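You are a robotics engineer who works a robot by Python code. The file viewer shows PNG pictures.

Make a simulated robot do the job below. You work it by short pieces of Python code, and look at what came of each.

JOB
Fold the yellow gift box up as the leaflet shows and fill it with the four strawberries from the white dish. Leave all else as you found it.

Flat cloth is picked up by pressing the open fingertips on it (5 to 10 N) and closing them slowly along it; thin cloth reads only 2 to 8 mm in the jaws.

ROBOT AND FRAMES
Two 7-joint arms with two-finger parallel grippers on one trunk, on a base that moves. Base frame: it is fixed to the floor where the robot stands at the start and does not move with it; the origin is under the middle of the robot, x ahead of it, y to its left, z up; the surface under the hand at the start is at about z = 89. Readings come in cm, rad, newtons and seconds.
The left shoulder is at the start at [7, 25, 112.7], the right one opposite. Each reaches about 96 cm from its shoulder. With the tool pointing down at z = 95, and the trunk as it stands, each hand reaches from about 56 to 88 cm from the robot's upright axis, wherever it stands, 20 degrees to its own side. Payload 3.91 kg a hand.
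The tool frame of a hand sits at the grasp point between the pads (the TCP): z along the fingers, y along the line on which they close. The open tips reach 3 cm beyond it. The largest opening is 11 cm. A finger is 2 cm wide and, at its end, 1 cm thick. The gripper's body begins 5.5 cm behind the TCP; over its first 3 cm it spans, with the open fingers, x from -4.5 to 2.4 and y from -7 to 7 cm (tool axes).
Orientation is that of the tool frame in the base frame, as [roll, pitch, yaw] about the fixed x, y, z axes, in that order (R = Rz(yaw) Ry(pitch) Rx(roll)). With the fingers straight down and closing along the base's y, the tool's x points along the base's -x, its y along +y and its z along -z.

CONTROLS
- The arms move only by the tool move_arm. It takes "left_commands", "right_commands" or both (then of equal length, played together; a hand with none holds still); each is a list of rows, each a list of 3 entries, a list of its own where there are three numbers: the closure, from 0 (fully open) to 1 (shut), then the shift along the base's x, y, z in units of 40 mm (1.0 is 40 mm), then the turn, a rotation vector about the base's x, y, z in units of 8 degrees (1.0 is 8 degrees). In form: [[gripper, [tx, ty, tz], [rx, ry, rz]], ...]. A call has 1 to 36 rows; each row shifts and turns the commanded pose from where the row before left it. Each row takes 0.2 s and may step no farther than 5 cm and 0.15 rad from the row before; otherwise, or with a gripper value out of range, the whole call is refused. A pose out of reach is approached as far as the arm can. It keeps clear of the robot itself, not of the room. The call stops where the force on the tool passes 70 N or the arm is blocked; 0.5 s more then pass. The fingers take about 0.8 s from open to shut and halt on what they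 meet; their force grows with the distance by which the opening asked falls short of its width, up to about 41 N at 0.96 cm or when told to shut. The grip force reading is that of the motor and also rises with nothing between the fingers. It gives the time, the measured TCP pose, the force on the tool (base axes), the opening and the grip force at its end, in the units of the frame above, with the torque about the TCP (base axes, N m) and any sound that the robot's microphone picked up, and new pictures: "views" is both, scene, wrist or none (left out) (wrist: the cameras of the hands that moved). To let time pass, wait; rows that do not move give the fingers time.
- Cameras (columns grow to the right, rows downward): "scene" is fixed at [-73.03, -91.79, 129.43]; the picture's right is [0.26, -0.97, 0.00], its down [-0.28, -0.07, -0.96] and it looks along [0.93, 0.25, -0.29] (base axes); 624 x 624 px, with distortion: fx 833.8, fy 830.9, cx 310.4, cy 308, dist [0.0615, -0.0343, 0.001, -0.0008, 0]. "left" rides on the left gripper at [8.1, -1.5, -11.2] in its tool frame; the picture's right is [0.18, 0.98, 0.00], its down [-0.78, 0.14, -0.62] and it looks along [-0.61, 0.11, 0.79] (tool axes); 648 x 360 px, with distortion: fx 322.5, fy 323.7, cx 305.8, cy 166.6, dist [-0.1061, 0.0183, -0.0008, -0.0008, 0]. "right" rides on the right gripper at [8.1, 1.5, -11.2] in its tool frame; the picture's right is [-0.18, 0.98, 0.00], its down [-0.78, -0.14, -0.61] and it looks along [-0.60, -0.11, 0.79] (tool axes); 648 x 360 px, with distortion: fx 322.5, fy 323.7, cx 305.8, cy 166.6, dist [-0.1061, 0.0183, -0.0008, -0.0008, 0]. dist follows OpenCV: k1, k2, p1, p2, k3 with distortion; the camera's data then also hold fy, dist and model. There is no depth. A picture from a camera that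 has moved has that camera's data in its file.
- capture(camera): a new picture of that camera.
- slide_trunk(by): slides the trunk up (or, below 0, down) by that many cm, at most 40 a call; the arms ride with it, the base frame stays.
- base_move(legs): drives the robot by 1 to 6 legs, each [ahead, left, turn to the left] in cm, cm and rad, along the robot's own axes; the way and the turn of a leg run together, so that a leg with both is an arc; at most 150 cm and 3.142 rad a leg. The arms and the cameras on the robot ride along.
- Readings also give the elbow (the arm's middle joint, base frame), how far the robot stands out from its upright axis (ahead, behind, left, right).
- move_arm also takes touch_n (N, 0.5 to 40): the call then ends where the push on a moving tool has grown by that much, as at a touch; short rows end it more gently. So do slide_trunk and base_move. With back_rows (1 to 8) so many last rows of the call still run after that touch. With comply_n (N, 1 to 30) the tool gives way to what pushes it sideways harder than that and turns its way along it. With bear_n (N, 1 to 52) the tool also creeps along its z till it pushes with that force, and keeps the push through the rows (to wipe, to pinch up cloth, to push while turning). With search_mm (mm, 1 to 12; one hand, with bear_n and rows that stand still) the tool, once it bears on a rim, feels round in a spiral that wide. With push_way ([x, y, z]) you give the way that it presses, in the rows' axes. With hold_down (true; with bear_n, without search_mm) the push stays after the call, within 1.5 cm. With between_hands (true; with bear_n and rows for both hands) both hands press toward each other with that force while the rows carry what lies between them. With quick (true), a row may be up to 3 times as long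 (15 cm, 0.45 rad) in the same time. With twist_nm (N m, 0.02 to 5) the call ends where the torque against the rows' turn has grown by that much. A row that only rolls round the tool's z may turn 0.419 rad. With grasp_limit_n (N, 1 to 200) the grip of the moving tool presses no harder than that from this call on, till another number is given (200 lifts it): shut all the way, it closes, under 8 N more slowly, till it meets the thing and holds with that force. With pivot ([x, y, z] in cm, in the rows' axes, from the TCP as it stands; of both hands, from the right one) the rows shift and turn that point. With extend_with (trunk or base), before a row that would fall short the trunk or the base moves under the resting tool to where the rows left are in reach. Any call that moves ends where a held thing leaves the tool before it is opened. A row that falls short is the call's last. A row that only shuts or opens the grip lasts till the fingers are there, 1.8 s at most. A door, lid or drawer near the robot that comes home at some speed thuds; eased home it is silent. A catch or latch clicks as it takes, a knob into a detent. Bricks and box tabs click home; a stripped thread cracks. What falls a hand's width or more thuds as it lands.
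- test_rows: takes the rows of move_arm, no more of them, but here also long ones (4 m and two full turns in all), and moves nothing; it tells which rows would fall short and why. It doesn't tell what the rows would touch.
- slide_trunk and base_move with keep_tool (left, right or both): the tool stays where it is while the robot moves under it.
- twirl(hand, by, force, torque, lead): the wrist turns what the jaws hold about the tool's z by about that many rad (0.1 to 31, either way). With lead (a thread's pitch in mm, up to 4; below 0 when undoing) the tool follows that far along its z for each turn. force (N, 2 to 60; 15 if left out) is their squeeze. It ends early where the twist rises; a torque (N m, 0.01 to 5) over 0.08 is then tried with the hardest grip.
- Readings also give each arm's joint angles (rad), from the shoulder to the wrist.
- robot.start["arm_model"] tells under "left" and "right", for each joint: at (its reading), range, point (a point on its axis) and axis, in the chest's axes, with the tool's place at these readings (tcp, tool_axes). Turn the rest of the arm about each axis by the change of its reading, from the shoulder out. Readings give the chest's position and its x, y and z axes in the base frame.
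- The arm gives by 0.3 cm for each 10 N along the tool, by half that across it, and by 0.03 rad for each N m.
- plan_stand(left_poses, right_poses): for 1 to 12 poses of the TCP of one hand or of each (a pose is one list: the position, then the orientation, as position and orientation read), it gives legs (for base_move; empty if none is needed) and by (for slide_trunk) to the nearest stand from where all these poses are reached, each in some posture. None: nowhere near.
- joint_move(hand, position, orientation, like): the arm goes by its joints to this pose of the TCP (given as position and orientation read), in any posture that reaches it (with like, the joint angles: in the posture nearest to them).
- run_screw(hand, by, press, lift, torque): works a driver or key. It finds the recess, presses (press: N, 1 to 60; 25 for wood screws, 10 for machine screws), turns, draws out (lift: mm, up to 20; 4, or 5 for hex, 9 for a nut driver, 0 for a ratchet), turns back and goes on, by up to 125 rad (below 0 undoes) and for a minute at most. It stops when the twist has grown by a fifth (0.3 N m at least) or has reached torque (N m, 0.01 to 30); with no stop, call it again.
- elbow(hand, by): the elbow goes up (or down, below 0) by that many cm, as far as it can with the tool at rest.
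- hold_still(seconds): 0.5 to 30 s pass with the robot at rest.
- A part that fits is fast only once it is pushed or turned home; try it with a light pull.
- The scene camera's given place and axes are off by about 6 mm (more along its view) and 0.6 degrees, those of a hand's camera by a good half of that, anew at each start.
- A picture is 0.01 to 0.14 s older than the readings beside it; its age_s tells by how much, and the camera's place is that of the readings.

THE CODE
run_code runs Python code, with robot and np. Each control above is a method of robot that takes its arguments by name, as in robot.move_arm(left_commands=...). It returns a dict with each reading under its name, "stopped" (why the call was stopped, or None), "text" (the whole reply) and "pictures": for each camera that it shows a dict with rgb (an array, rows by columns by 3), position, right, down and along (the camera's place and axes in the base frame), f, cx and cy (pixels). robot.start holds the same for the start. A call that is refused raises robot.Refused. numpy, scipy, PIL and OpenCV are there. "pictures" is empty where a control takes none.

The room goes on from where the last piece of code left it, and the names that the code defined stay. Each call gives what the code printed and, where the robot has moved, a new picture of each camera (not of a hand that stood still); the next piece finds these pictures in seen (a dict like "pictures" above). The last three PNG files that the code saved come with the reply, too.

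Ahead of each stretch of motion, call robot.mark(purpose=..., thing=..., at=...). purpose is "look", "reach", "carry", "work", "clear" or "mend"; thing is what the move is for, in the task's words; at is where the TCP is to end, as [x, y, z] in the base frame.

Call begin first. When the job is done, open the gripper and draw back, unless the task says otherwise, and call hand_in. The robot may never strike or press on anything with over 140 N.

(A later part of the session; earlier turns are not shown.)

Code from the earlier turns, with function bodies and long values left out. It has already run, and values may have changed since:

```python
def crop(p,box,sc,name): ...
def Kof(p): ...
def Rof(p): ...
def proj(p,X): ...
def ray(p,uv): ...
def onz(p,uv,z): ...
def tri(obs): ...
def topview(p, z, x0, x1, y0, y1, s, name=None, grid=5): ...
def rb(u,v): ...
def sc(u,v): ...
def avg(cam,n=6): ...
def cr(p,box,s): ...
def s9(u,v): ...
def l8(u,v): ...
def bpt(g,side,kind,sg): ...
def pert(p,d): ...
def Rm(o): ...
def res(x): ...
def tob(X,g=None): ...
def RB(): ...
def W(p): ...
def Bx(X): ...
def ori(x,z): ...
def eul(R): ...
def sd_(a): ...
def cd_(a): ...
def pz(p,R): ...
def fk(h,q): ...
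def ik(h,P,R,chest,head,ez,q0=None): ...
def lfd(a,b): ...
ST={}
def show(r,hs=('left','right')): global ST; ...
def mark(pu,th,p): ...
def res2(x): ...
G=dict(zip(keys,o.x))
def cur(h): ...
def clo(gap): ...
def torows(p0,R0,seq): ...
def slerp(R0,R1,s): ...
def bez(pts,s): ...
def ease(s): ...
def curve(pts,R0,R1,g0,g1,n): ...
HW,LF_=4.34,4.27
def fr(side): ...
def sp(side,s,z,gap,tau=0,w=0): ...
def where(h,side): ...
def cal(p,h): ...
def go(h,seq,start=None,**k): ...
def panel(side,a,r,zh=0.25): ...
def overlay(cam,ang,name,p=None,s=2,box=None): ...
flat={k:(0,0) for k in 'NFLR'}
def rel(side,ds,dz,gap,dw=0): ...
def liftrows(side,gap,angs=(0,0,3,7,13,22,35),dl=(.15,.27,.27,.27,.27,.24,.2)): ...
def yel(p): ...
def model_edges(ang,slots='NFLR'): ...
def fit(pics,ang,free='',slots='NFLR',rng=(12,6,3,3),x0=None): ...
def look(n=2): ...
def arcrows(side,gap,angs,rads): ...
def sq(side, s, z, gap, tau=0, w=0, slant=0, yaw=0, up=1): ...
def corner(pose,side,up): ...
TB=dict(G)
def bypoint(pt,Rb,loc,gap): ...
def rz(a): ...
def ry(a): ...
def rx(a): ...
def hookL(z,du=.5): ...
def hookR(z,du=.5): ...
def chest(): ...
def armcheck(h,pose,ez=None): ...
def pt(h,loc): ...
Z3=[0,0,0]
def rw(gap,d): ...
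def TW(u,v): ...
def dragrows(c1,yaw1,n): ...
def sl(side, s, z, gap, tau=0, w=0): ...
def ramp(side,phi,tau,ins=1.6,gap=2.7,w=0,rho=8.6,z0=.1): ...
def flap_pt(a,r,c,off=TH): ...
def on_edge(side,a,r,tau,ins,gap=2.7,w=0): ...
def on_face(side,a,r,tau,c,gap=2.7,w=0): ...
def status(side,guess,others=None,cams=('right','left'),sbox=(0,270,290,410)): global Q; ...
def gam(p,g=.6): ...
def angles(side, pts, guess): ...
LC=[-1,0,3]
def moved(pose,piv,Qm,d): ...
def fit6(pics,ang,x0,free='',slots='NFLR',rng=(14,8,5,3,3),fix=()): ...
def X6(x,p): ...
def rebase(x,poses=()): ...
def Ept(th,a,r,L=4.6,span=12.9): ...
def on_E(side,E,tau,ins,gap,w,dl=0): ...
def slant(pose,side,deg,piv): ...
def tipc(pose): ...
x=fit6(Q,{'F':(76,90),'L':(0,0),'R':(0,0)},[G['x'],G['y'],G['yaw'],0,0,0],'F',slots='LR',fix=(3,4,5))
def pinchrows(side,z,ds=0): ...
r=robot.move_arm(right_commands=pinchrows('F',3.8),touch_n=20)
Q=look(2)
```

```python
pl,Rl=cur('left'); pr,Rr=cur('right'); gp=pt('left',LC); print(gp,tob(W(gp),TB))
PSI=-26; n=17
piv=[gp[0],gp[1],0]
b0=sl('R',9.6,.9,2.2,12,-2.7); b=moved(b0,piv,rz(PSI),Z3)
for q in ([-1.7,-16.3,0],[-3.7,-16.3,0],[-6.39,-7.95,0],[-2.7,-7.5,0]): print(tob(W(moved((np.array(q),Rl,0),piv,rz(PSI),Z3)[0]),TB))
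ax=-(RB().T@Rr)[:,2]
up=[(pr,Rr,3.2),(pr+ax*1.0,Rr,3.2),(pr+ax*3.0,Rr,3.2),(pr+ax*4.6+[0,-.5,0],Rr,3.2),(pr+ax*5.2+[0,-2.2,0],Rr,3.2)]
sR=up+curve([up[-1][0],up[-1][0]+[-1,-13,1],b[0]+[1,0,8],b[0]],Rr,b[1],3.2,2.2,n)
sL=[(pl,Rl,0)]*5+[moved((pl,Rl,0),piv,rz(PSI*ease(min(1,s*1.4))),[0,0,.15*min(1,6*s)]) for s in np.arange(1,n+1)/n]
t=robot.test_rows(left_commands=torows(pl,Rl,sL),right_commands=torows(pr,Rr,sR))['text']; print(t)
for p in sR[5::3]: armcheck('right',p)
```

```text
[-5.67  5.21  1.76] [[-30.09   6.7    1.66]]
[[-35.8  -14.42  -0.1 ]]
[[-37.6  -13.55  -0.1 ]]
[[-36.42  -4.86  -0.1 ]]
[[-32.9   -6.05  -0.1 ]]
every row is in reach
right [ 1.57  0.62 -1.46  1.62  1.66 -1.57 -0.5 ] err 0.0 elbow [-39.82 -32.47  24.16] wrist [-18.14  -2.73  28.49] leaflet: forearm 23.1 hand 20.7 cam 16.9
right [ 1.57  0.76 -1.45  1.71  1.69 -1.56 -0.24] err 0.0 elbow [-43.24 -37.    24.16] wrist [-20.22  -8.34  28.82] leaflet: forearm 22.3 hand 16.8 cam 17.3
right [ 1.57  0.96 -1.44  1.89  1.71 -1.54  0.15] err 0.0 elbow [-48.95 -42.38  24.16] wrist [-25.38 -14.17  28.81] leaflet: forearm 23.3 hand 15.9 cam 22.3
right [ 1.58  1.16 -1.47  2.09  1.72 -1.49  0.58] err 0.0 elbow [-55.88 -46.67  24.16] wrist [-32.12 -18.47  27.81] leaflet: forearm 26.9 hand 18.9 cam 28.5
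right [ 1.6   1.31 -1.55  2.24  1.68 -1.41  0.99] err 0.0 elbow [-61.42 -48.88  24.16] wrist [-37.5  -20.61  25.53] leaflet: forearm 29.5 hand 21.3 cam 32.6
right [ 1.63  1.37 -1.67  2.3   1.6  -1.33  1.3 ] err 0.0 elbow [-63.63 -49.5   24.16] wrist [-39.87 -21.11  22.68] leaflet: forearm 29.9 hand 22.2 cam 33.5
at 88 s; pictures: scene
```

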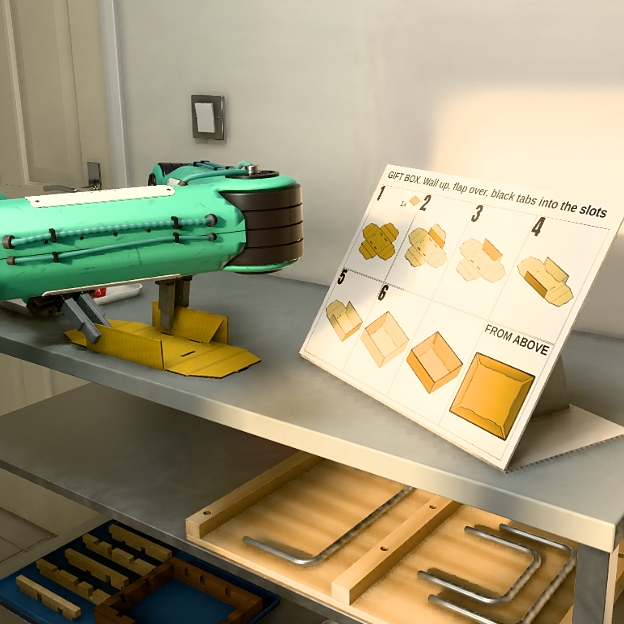

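```python
mark('reach','right short wall of the gift box',b[0])
r=robot.move_arm(left_commands=torows(pl,Rl,sL),right_commands=torows(pr,Rr,sR),grasp_limit_n=16); show(r); lastL=sL[-1]; last=sR[-1]
c=W(moved((np.zeros(3),Rl,0),piv,rz(PSI),Z3)[0])
Q=look(2)
x=fit6(Q,{'L':(0,0),'R':(0,0)},[c[0],c[1],G['yaw']+PSI,0,0,0],slots='LR',fix=(3,4,5),rng=(25,14,8,4,3))
x=fit6({k:Q[k] for k in ('left','right')},{'L':(0,0),'R':(0,0)},x,slots='LR',fix=(3,4,5),rng=(14,8,4,3))
lastL,last=rebase(x,[lastL,last]); where('right','R')
DONE={'F':(88,160),'N':(88,160)}
overlay('right',{**flat,**DONE},'a.png',Q['right']);overlay('left',{**flat,**DONE},'b.png',Q['left'])
print(tob(W([-1.7,-16.3,0]),TB))
```

```text
t 95.0 stopped None
  left B [-4.98  6.89  4.33] F [-0.21  1.42  4.6 ] T [-0.03 -0.16  0.04] gap 1.26 grip 14.4 elb [-12.28  54.78  20.78]
  right B [-14.24 -18.82   3.03] F [-0.49 -0.4  -0.1 ] T [ 0.03 -0.03  0.  ] gap 2.28 grip 0.1 elb [-39.65 -50.81  24.14]
  >> left joints allow a turn about the tool's z of: [2.094, -5.061]
  >> right joints allow a turn about the tool's z of: [1.571, -4.363]
fit6 [ 30.7  -38.86 -45.2   -0.01   0.     0.  ] n {'left': 18, 'right': 36, 'scene': 21} med 0.55
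fit6 [ 30.69 -38.85 -45.36  -0.01   0.     0.  ] n {'left': 19, 'right': 34} med 0.44
  outer pad edge s,z,w [12.59 -0.14 -3.42] inner [10.36  0.33] tau 11.95
[[-35.38 -14.69  -0.1 ]]
at 95 s; pictures: scene, right, left, a.png, b.png
```

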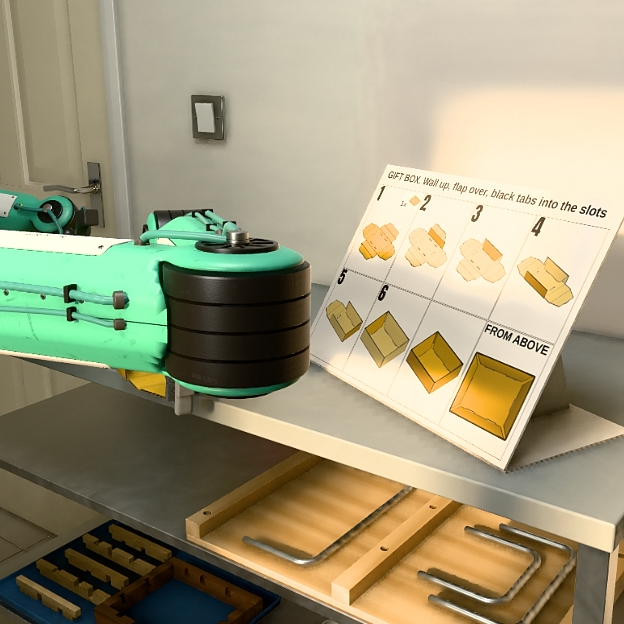

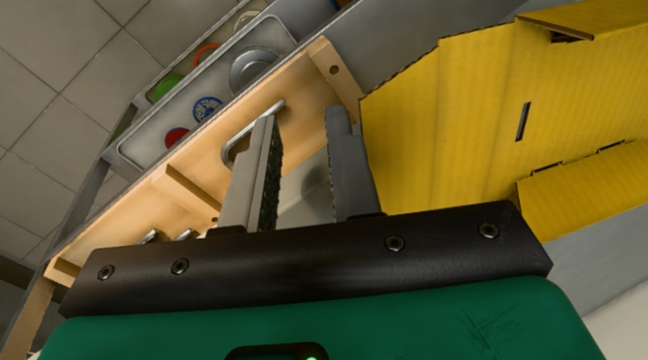

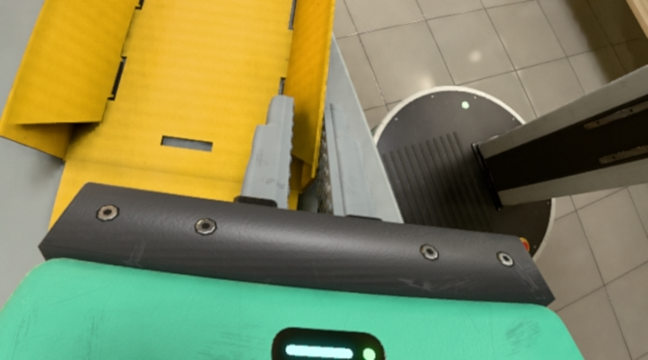

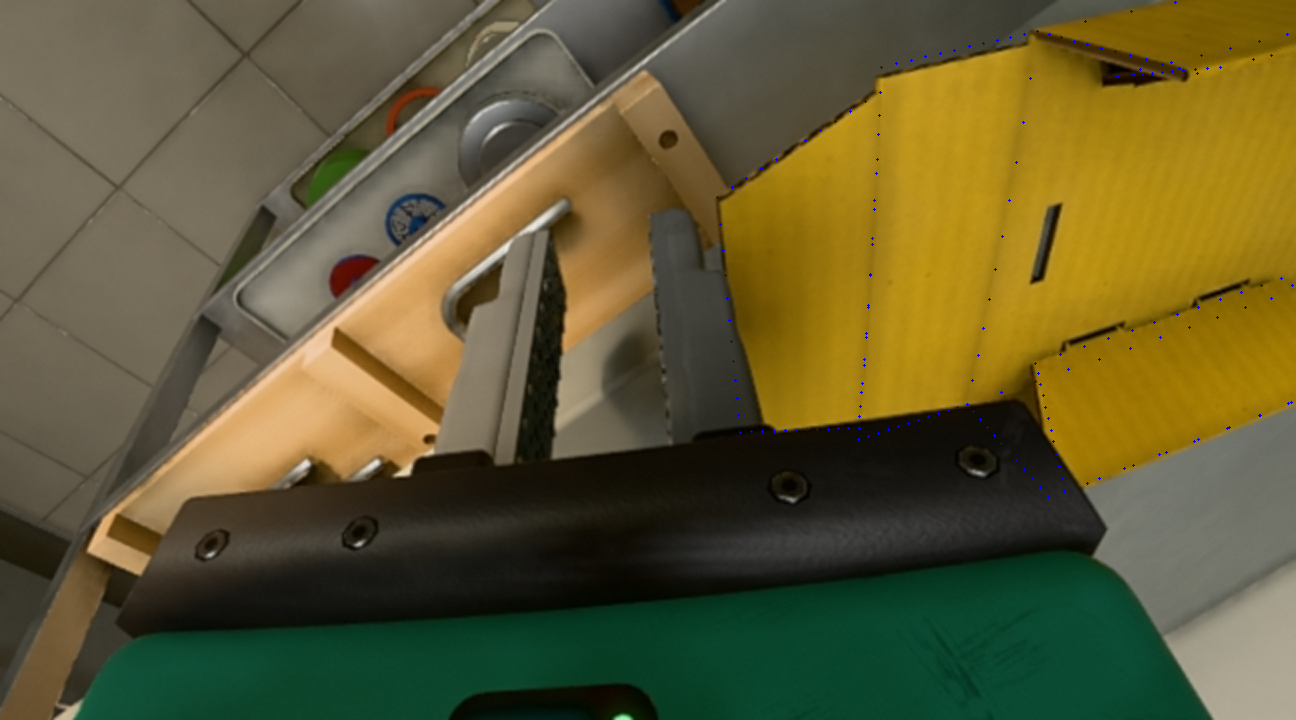

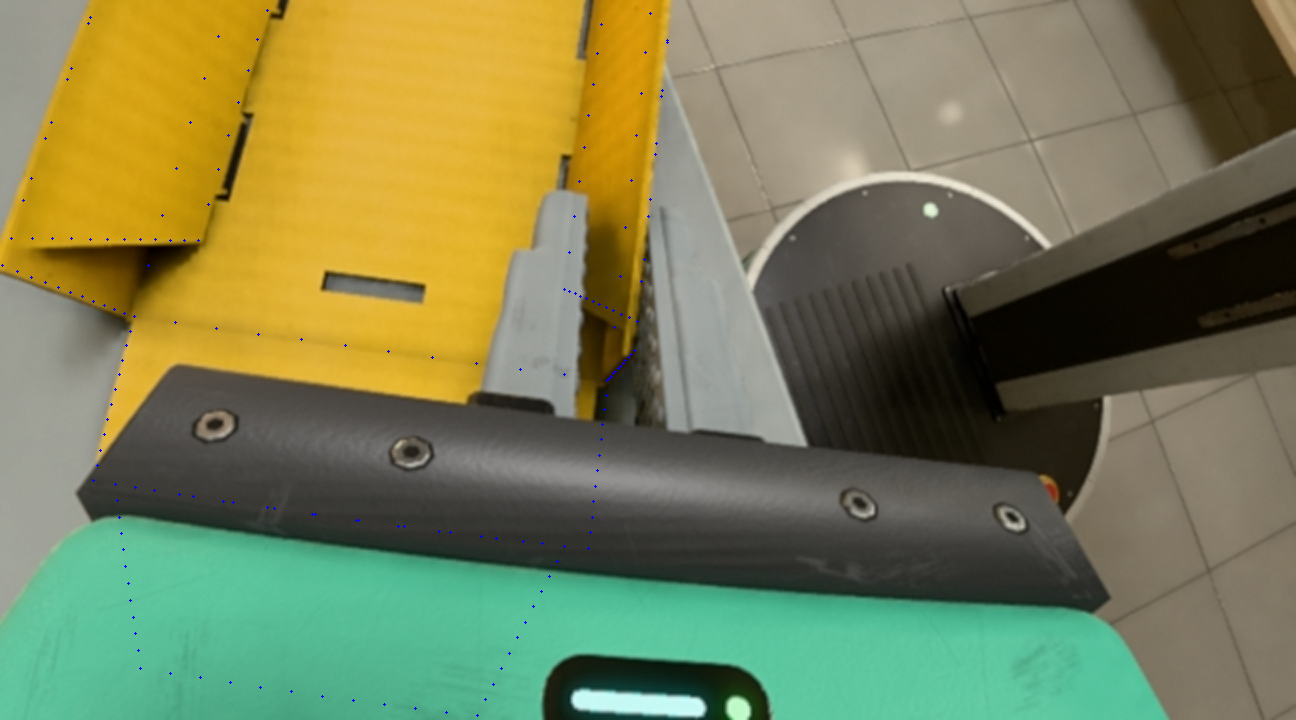

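```python
WR=-2.8
seq=[sl('R',9.1,-.5,2.2,12,-3.0),sl('R',8.7,-1.05,2.2,12,WR)]+[sl('R',8.7-.13*i,-1.05,2.2,12,WR) for i in range(1,9)]
mark('reach','right short wall of the gift box',sl('R',8.35,-1.05,2.2,12,WR)[0])
r=go('right',seq,touch_n=2.5); w0=where('right','R'); print('back at edge height',w0[0]-(ST['right_finger_gap']+1)*cd_(12)+.24)
Q=look(1); x=fit6({k:Q[k] for k in ('left','right')},{'L':(0,0),'R':(0,0)},x,slots='LR',fix=(3,4,5),rng=(8,4,3))
```

```text
t 97.8 stopped stopped in row 9 (right hand): the force on the tool changed by as much as was asked; the commanded pose now lies on the row's line, as far along as the tool got
  left B [-5.83  7.04  4.42] F [0.49 1.49 1.1 ] T [ 0.   -0.08  0.03] gap 1.26 grip 14.9 elb [-32.77  47.87  20.71]
  right B [ -2.59 -18.78   1.3 ] F [ 0.15 -1.13  0.1 ] T [ 0.02  0.05 -0.02] gap 2.26 grip 0.1 elb [-11.49 -58.52  23.33]
  >> right joints allow a turn about the tool's z of: [1.571, -4.363]
  >> stopped in row 9 (right hand): the force on the tool changed by as much as was asked; the commanded pose now lies on the row's line, as far along as the tool got
  outer pad edge s,z,w [11.32 -1.87 -2.6 ] inner [ 9.1 -1.4] tau 11.84
back at edge height 8.3674475751107
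fit6 [ 30.85 -38.92 -45.35  -0.06   0.     0.  ] n {'left': 19, 'right': 21} med 0.29
at 98 s; pictures: scene, right
```

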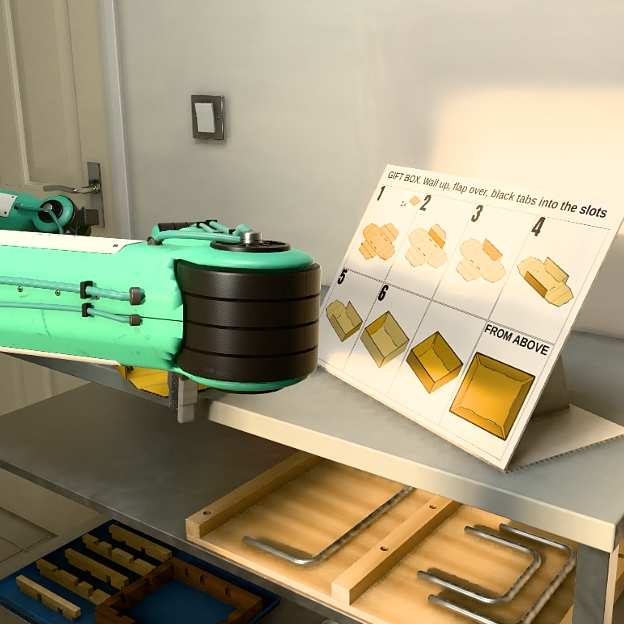

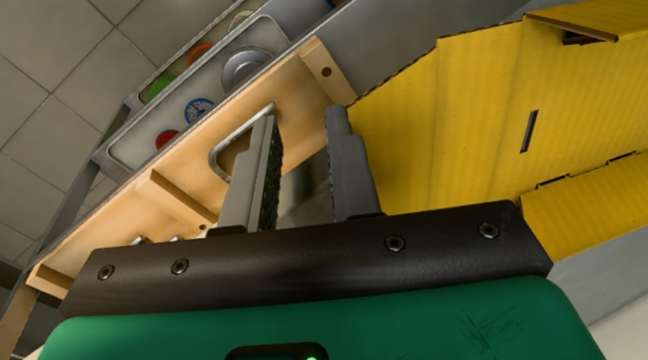

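```python
lastL,=rebase([30.83,-38.85,-45.35],[lastL]); WR=-2.7
st=on_E('R',Ept(0,0,0,LF_),12,1.25,2.2,WR); print(st[0],cur('right')[0])
seq=[on_E('R',Ept(0,a,r_,LF_),t,1.25,2.2,WR,dl) for a,r_,t,dl in [(1,1,12,.15),(5,4,12,.22),(11,8,10,.27),(17,13,6,.3),(22,20,0,.32),(24,30,-7,.32)]]
mark('work','right short wall of the gift box (wall up)',seq[-1][0])
r=go('right',seq,start=st); last=seq[-1]; where('right','R')
Q=look(1); x=fit6({k:Q[k] for k in ('left','right')},{'L':(0,0),'R':(27,24)},x[:6],'R',slots='LR',fix=(3,4,5))
overlay('right',{**flat,**DONE,'R':x[6:]},'a.png',Q['right']);overlay('left',{**flat,**DONE,'R':x[6:]},'b.png',Q['left'])
```

```text
[ -2.7  -18.98   1.36] [ -2.69 -18.88   1.3 ]
t 99.4 stopped None
  left B [-5.89  7.41  4.43] F [-1.11  7.28  0.5 ] T [ 0.17 -0.2   0.1 ] gap 1.25 grip 14.2 elb [-32.99  47.98  20.82]
  right B [ -2.68 -16.06   7.49] F [ 0.67 -5.44  4.9 ] T [-0.08 -0.08 -0.13] gap 2.2 grip 0.1 elb [ -4.94 -50.67  26.61]
  >> right joints allow a turn about the tool's z of: [1.396, -4.538]
  outer pad edge s,z,w [ 9.57  4.65 -2.69] inner [7.39 4.38] tau -7.08
fit6 [ 31.15 -38.78 -44.14  -0.06   0.     0.    28.03  19.97] n {'left': 18, 'right': 29} med 0.55
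at 99 s; pictures: scene, right, a.png, b.png
```

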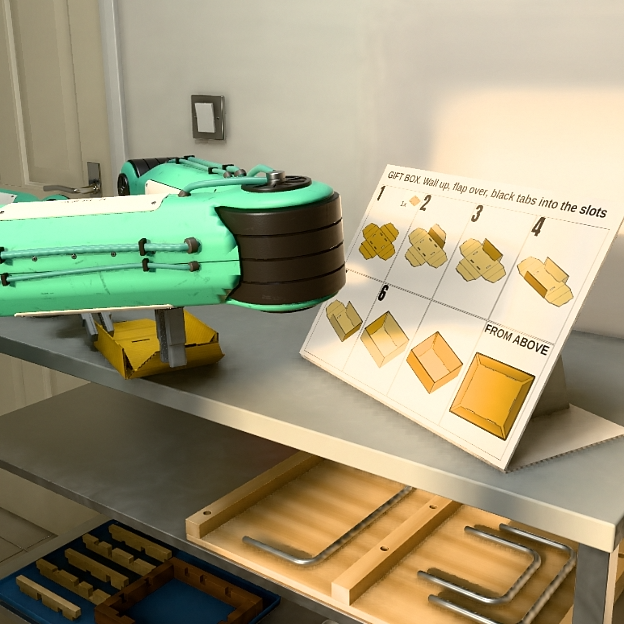

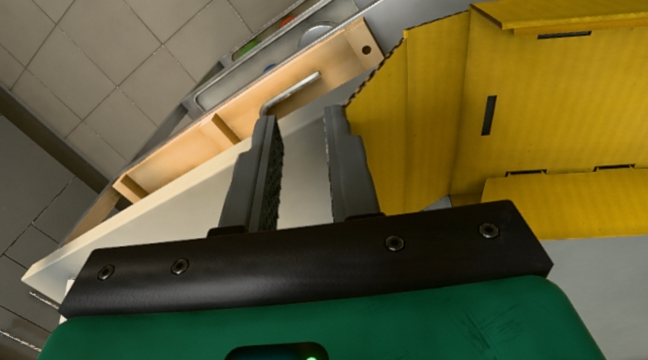

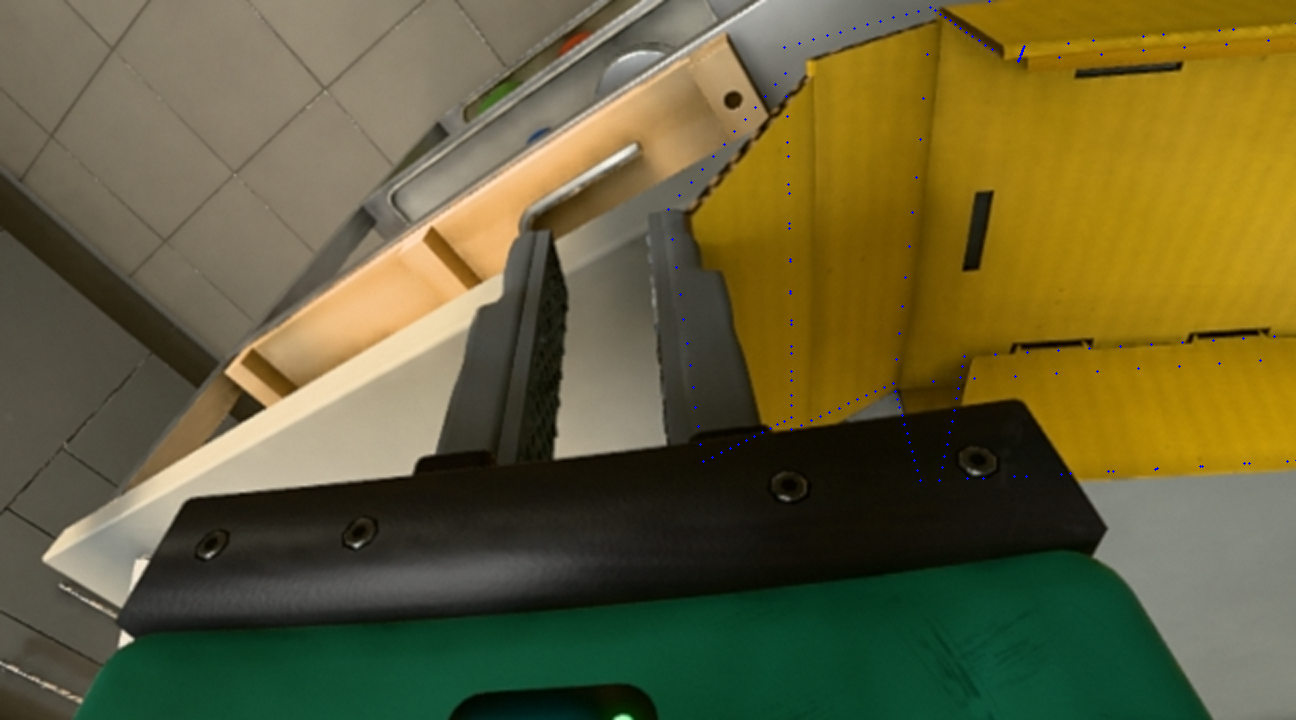

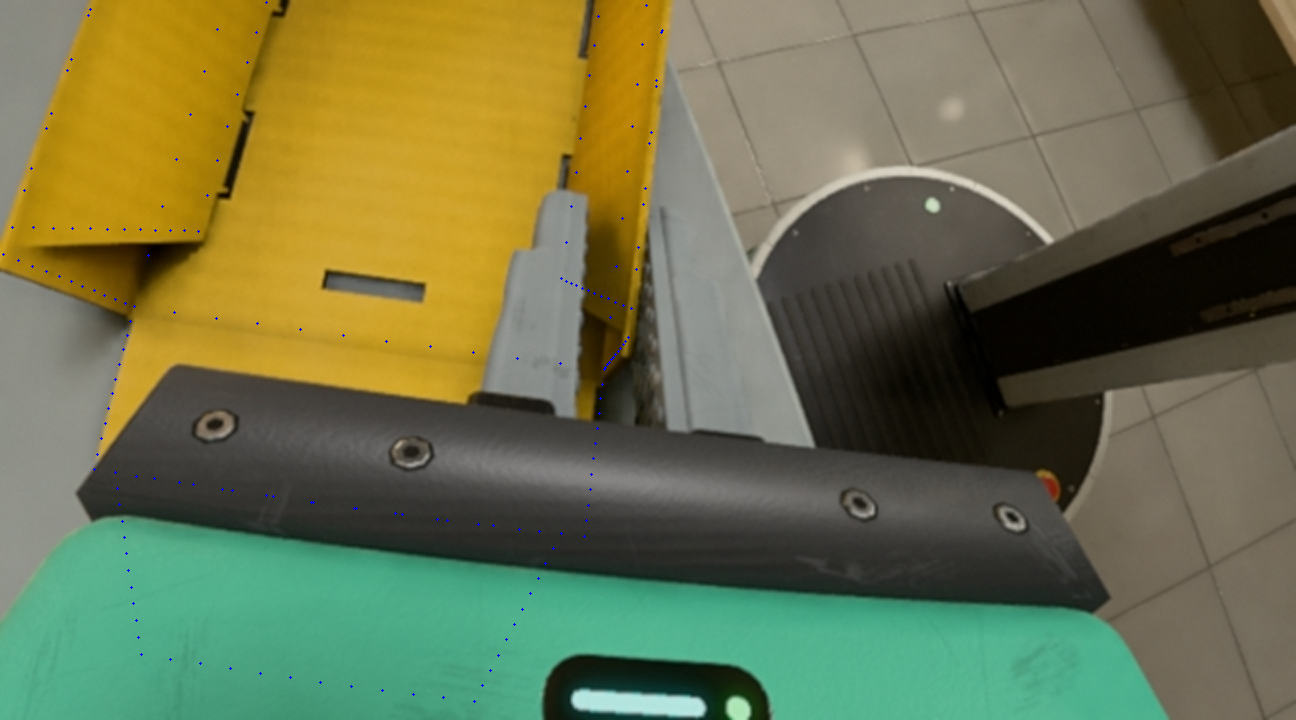

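```python
lastL,last=rebase([31.12,-38.74,-44.5],[lastL,last]); where('right','R')
Q=look(3)
angles('R',[('right','w',-1,(808,62)),('right','f',-1,(692,213))],(35,10))
x=fit6(Q,{'L':(0,0),'R':(36,8)},x[:6],'R',slots='LR',rng=(6,4,3))
overlay('scene',{**flat,**DONE,'R':x[6:]},'a.png',Q['scene'],8,(70,285,240,390))
crop(Q['right'],(310,0,530,230),5,'b.png')
```

```text
outer pad edge s,z,w [ 9.81  4.65 -3.08] inner [7.63 4.38] tau -7.08
[33.25 13.96] [-2.12  0.27 -2.8   7.58]
fit6 [ 31.07 -38.69 -45.01   0.16   2.01  -0.21  30.39  11.13] n {'left': 18, 'right': 29, 'scene': 43} med 0.64
at 99 s; pictures: a.png, b.png
```

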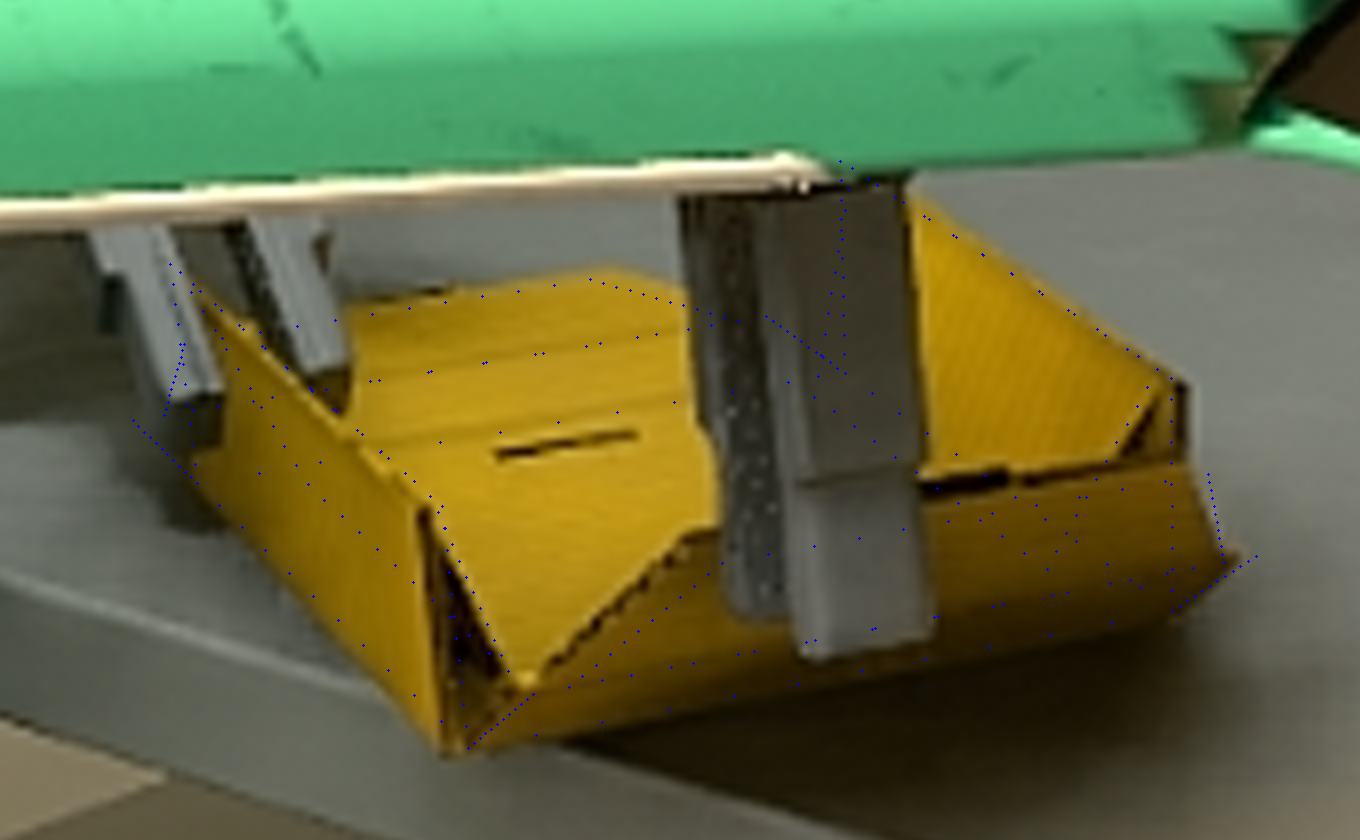

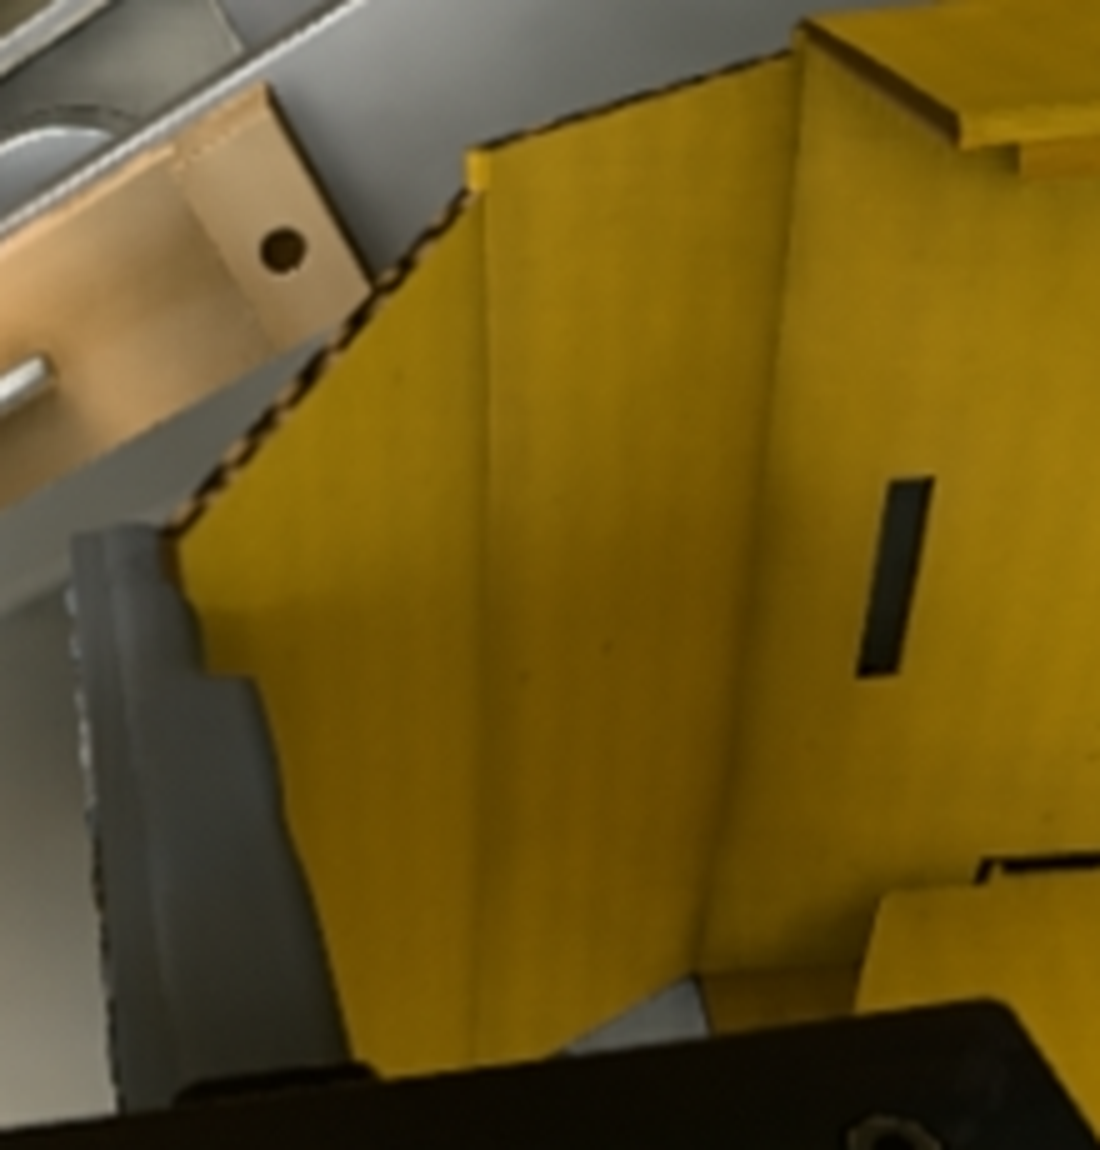

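```python
WR=-3.0
print(last[0],on_E('R',Ept(0,33,12,LF_),-7,1.25,2.2,WR,.1)[0])
s1=[on_E('R',Ept(0,a,r_,LF_),t,1.25,2.2,WR,.12) for a,r_,t in [(28,24,-14),(24,38,-20),(21,52,-22),(20,66,-22),(22,78,-21),(26,84,-20)]]
mark('work','right short wall of the gift box (wall up)',s1[-1][0])
r=go('right',s1,start=last); last=s1[-1]; where('right','R')
Q=look(1)
x=fit6(Q,{'L':(0,0),'R':(26,84)},[G['x'],G['y'],G['yaw'],0,0,0],'R',slots='LR',fix=(3,4,5),rng=(10,6,4,3))
overlay('right',{**flat,**DONE,'R':x[6:]},'a.png',Q['right'])
```

```text
[ -3.07 -16.45   7.17] [ -3.   -16.54   7.45]
t 101.0 stopped None
  left B [-6.    7.03  4.44] F [-0.54  3.4   0.9 ] T [ 0.06 -0.18 -0.02] gap 1.25 grip 13.6 elb [-32.24  48.06  20.68]
  right B [ -3.12 -11.49   8.63] F [ 0.53 -3.54  1.3 ] T [-0.07 -0.04 -0.02] gap 2.25 grip 0.1 elb [ -1.9  -41.58  31.72]
  >> right joints allow a turn about the tool's z of: [1.396, -4.538]
  outer pad edge s,z,w [ 5.65  6.21 -3.12] inner [3.54 5.43] tau -20.49
fit6 [ 30.88 -38.9  -45.7   -0.     0.     0.    28.13  88.58] n {'left': 19, 'right': 25, 'scene': 35} med 0.39
at 101 s; pictures: scene, right, a.png
```

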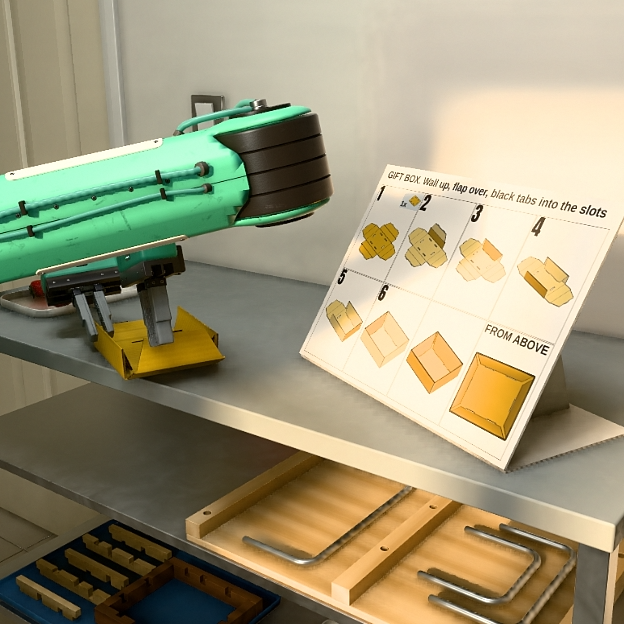

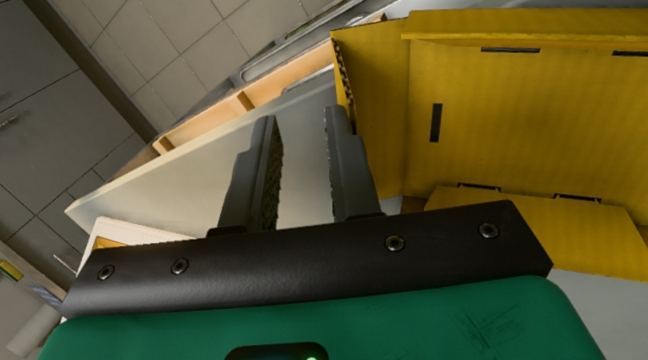

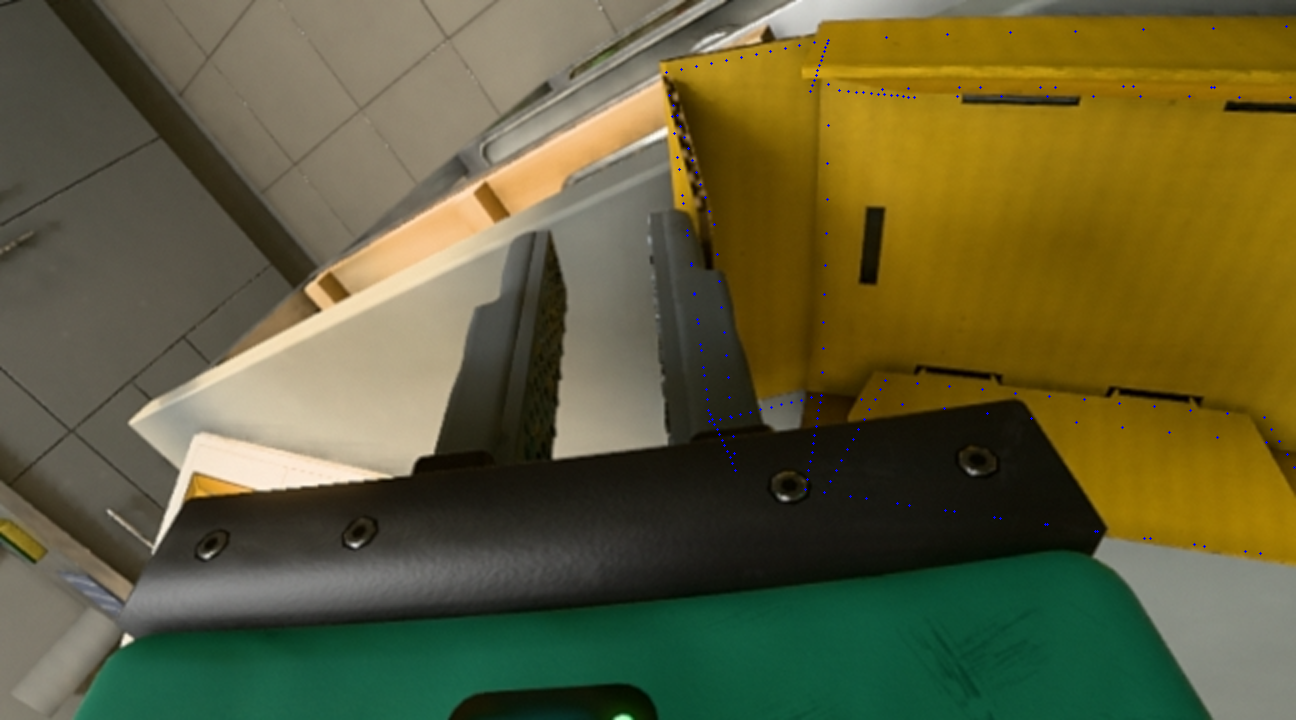

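```python
lastL,last=rebase([30.9,-38.88,-45.5],[lastL,last]); w0=where('right','R'); WR=w0[2]
s2=[on_face('R',a,r_,t,3.2,g,WR) for a,r_,t,g in [(38,86,-16,2.6),(52,85,-11,3.1),(66,84,-5,3.6),(79,84,0,3.6),(90,84,0,3.6)]]
mark('work','right short wall of the gift box (wall up, flap over)',s2[-1][0])
r=go('right',s2); last=s2[-1]; w0=where('right','R')
Q=look(1)
overlay('right',{**flat,**DONE,'R':(88,84)},'a.png',Q['right'])
```

```text
outer pad edge s,z,w [ 5.44  6.21 -2.83] inner [3.34 5.43] tau -20.49
t 102.4 stopped None
  left B [-5.99  7.03  4.41] F [-0.01  0.85 -0.4 ] T [-0.03 -0.13 -0.02] gap 1.25 grip 14.3 elb [-33.23  47.46  20.63]
  right B [-2.63 -7.86  8.25] F [-0.21 -0.64  1.2 ] T [0.05 0.01 0.03] gap 3.63 grip 0.1 elb [ -2.25 -45.26  29.32]
  >> right joints allow a turn about the tool's z of: [1.396, -4.538]
  outer pad edge s,z,w [ 1.71  5.25 -2.62] inner [-1.92  5.25] tau 0.15
at 102 s; pictures: scene, right, a.png
```

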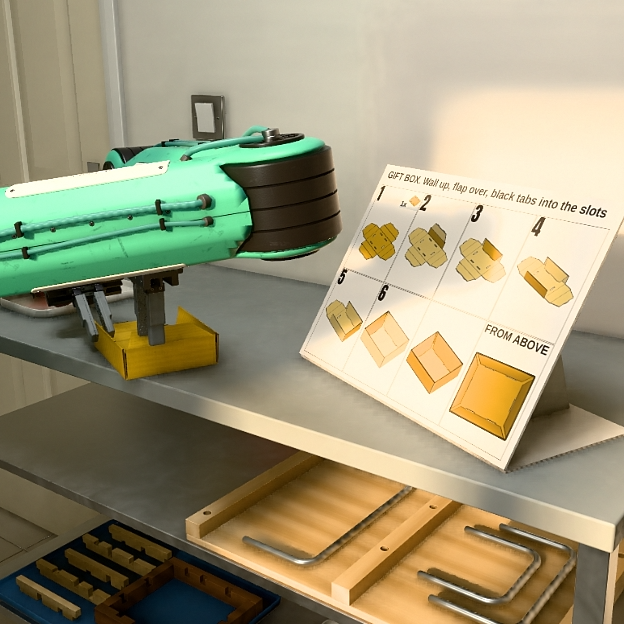

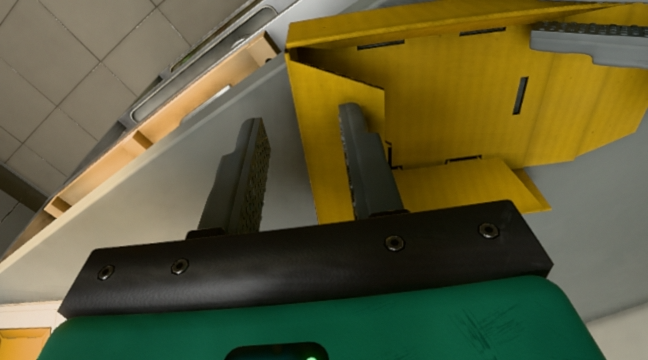

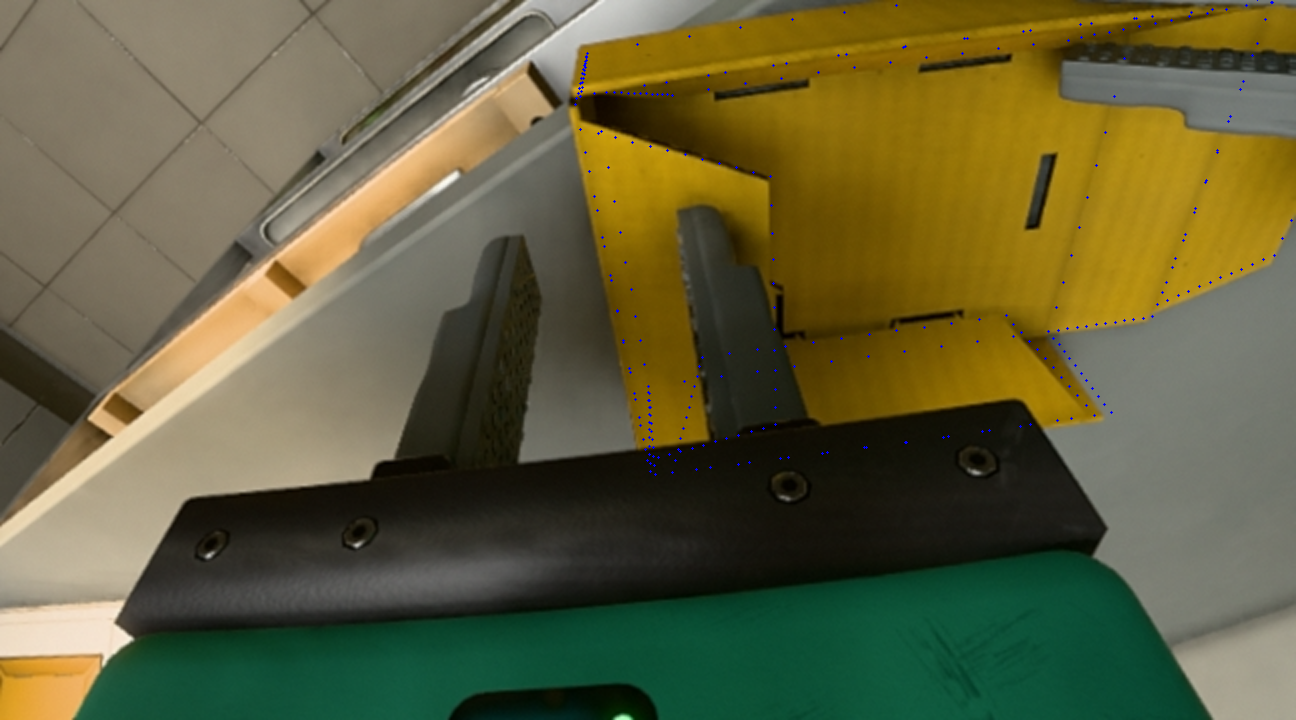

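```python
mark('work','tab of the right flap into its slot',cur('right')[0]+[0,0,-3.8])
r=robot.move_arm(right_commands=[rel('R',-.05,-.5,3.6),rel('R',-.05,-.5,3.6),rel('R',0,-.5,3.6)]+pinchrows('R',3.75),touch_n=20); show(r); w0=where('right','R')
Q=look(2); crop(Q['right'],(230,0,560,230),4,'b.png')
```

```text
t 104.9 stopped None
  left B [-6.    7.1   4.38] F [-0.35 -0.92  1.1 ] T [-0.03 -0.14 -0.02] gap 1.25 grip 14.0 elb [-33.23  47.46  20.63]
  right B [-2.85 -7.64  4.33] F [0.83 2.55 3.8 ] T [ 0.22 -0.03 -0.05] gap 1.68 grip 7.9 elb [ -1.81 -45.02  27.59]
  >> right joints allow a turn about the tool's z of: [1.222, -4.538]
  >> heard: click
  outer pad edge s,z,w [ 0.48  1.32 -2.85] inner [-1.2   1.35] tau 1.01
at 105 s; pictures: scene, right, b.png
```

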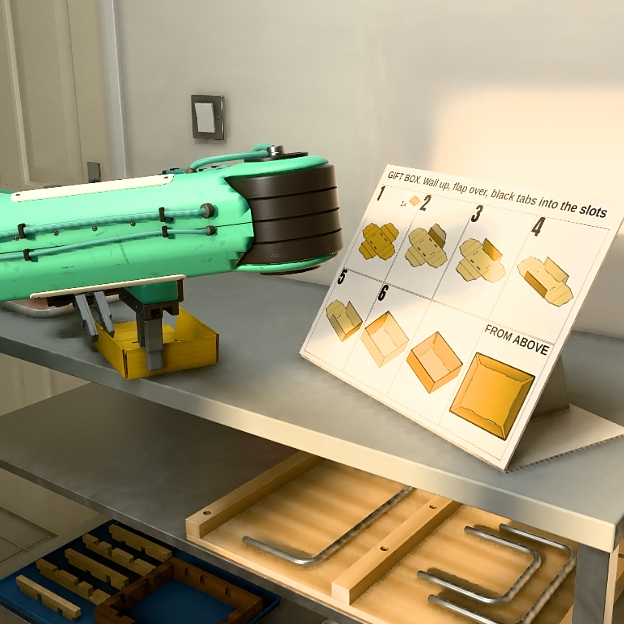

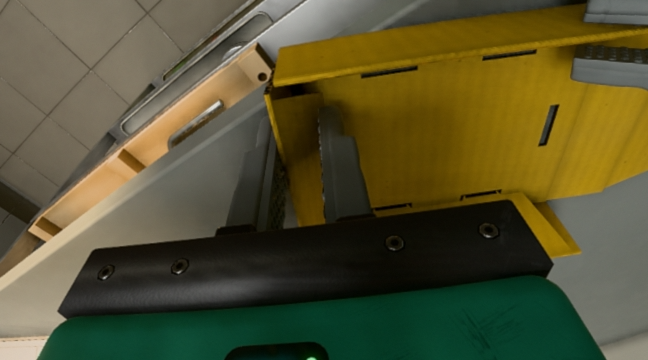

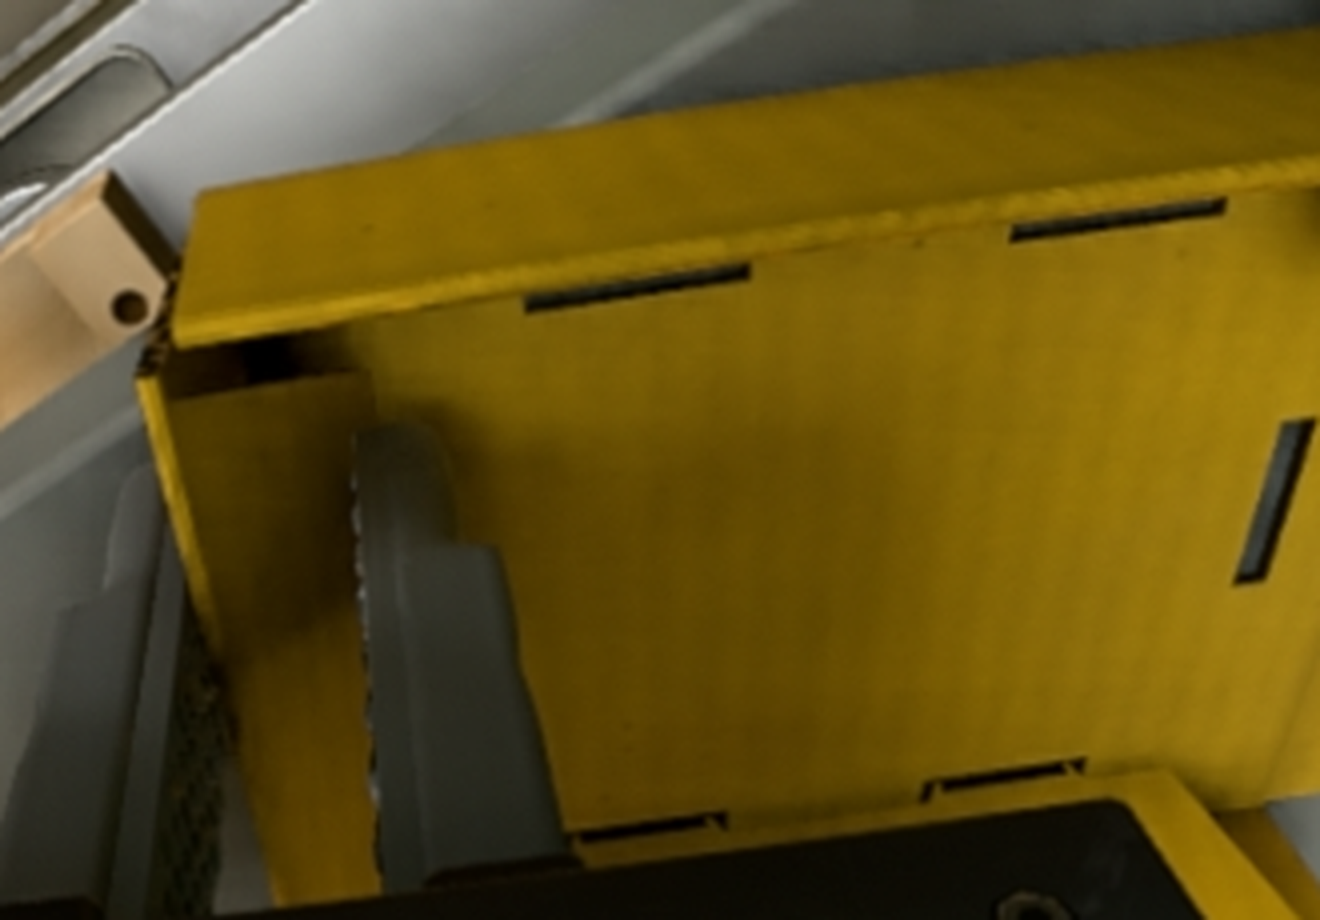

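```python
pl,Rl=cur('left'); pr,Rr=cur('right'); WR=-2.85
def centre(side,s,z,tau,gap,w): return sp(side,s+gap/2*cd_(tau),z-gap/2*sd_(tau),gap,tau,w)
g1=centre('R',-.45,1.45,7,2.3,WR); g2=centre('R',-.52,1.5,13,2.3,WR); g3=(g2[0],g2[1],0)
grip=[(pr,Rr,2.3),g1,g2,g3,g3]
c2=TW(-12.5,1.0); YAW2=-21.0; dY=YAW2-G['yaw']; d2=Bx(c2)
def boxmove(pose,s,tip):
    p=moved(pose,[0,-8.1,.05],rx(tip),Z3); return moved(p,Z3,rz(dY*s),d2*s)
n=14; axl=-(RB().T@Rl)[:,2]
upL=[(pl,Rl,3.4),(pl+axl*1.2,Rl,3.4),(pl+axl*3.2+[0,0,.6],Rl,3.4),(pl+axl*5+[0,0,1.8],Rl,3.4)]
bL=boxmove(sl('L',9.5,2.6,2.2,11,WR),1,0)
sL=upL+curve([upL[-1][0],upL[-1][0]+[0,6,3],bL[0]+[0,0,6],bL[0]],Rl,bL[1],3.4,2.2,n)
sR=[g3]*4
for s in np.arange(1,n+1)/n:
    p=boxmove(g3,ease(s),8*ease(s)); sR.append((p[0]+[0,0,.15*min(1,5*s)],p[1],0))
fin=[boxmove(p,1,0) for p in [on_E('L',Ept(0,22,78,LF_),-21,1.25,2.2,WR),on_face('L',52,85,-11,3.2,3.1,WR),on_face('L',90,84,0,3.2,3.6,WR),centre('L',-.3,1.45,0,1.5,WR)]]
print(robot.test_rows(left_commands=torows(pl,Rl,[(pl,Rl,0)]*5+sL+fin),right_commands=torows(pr,Rr,grip+sR+[boxmove(g3,1,0)]*4))['text'])
armcheck('right',sR[-1]); armcheck('left',bL)
for a_,b_ in zip(sL,sR): print(tob(W(tipc(a_)),TB)[0],tob(W(tipc(b_)),TB)[0])
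```

```text
every row is in reach
right [ 1.71  0.78 -1.83  1.53  1.97 -1.19  0.65] err 0.0 elbow [-44.06 -37.36  27.49] wrist [-15.37 -14.52  22.17] leaflet: forearm 12.7 hand 11.2 cam 16.5
left [ 1.48  0.46 -1.43  1.48 -1.56  1.5  -2.12] err 0.0 elbow [-36.34  55.07  20.53] wrist [-15.32  24.72  23.69] leaflet: forearm 48.0 hand 39.6 cam 45.2
[-30.27   6.31   2.37] [-32.56  -6.08   1.4 ]
[-29.92   7.16   3.14] [-32.56  -6.08   1.4 ]
[-29.33   8.59   5.01] [-32.56  -6.08   1.4 ]
[-28.8    9.88   7.35] [-32.56  -6.08   1.4 ]
[-28.45  10.64   7.65] [-31.85  -6.13   1.46]
[-27.88  11.6    7.97] [-30.9   -6.18   1.52]
[-27.04  12.71   8.24] [-29.78  -6.25   1.57]
[-25.93  13.89   8.42] [-28.49  -6.32   1.57]
[-24.57  15.09   8.45] [-27.09  -6.39   1.58]
[-23.04  16.24   8.29] [-25.61  -6.45   1.59]
[-21.44  17.3    7.93] [-24.08  -6.5    1.59]
[-19.87  18.23   7.36] [-22.55  -6.55   1.6 ]
[-18.45  19.     6.62] [-21.04  -6.59   1.61]
[-17.27  19.59   5.73] [-19.61  -6.61   1.61]
[-16.38  20.02   4.76] [-18.28  -6.63   1.62]
[-15.79  20.29   3.77] [-17.11  -6.64   1.62]
[-15.46  20.45   2.86] [-16.12  -6.64   1.63]
[-15.33  20.52   2.1 ] [-15.36  -6.64   1.63]
at 105 s; pictures: scene
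```

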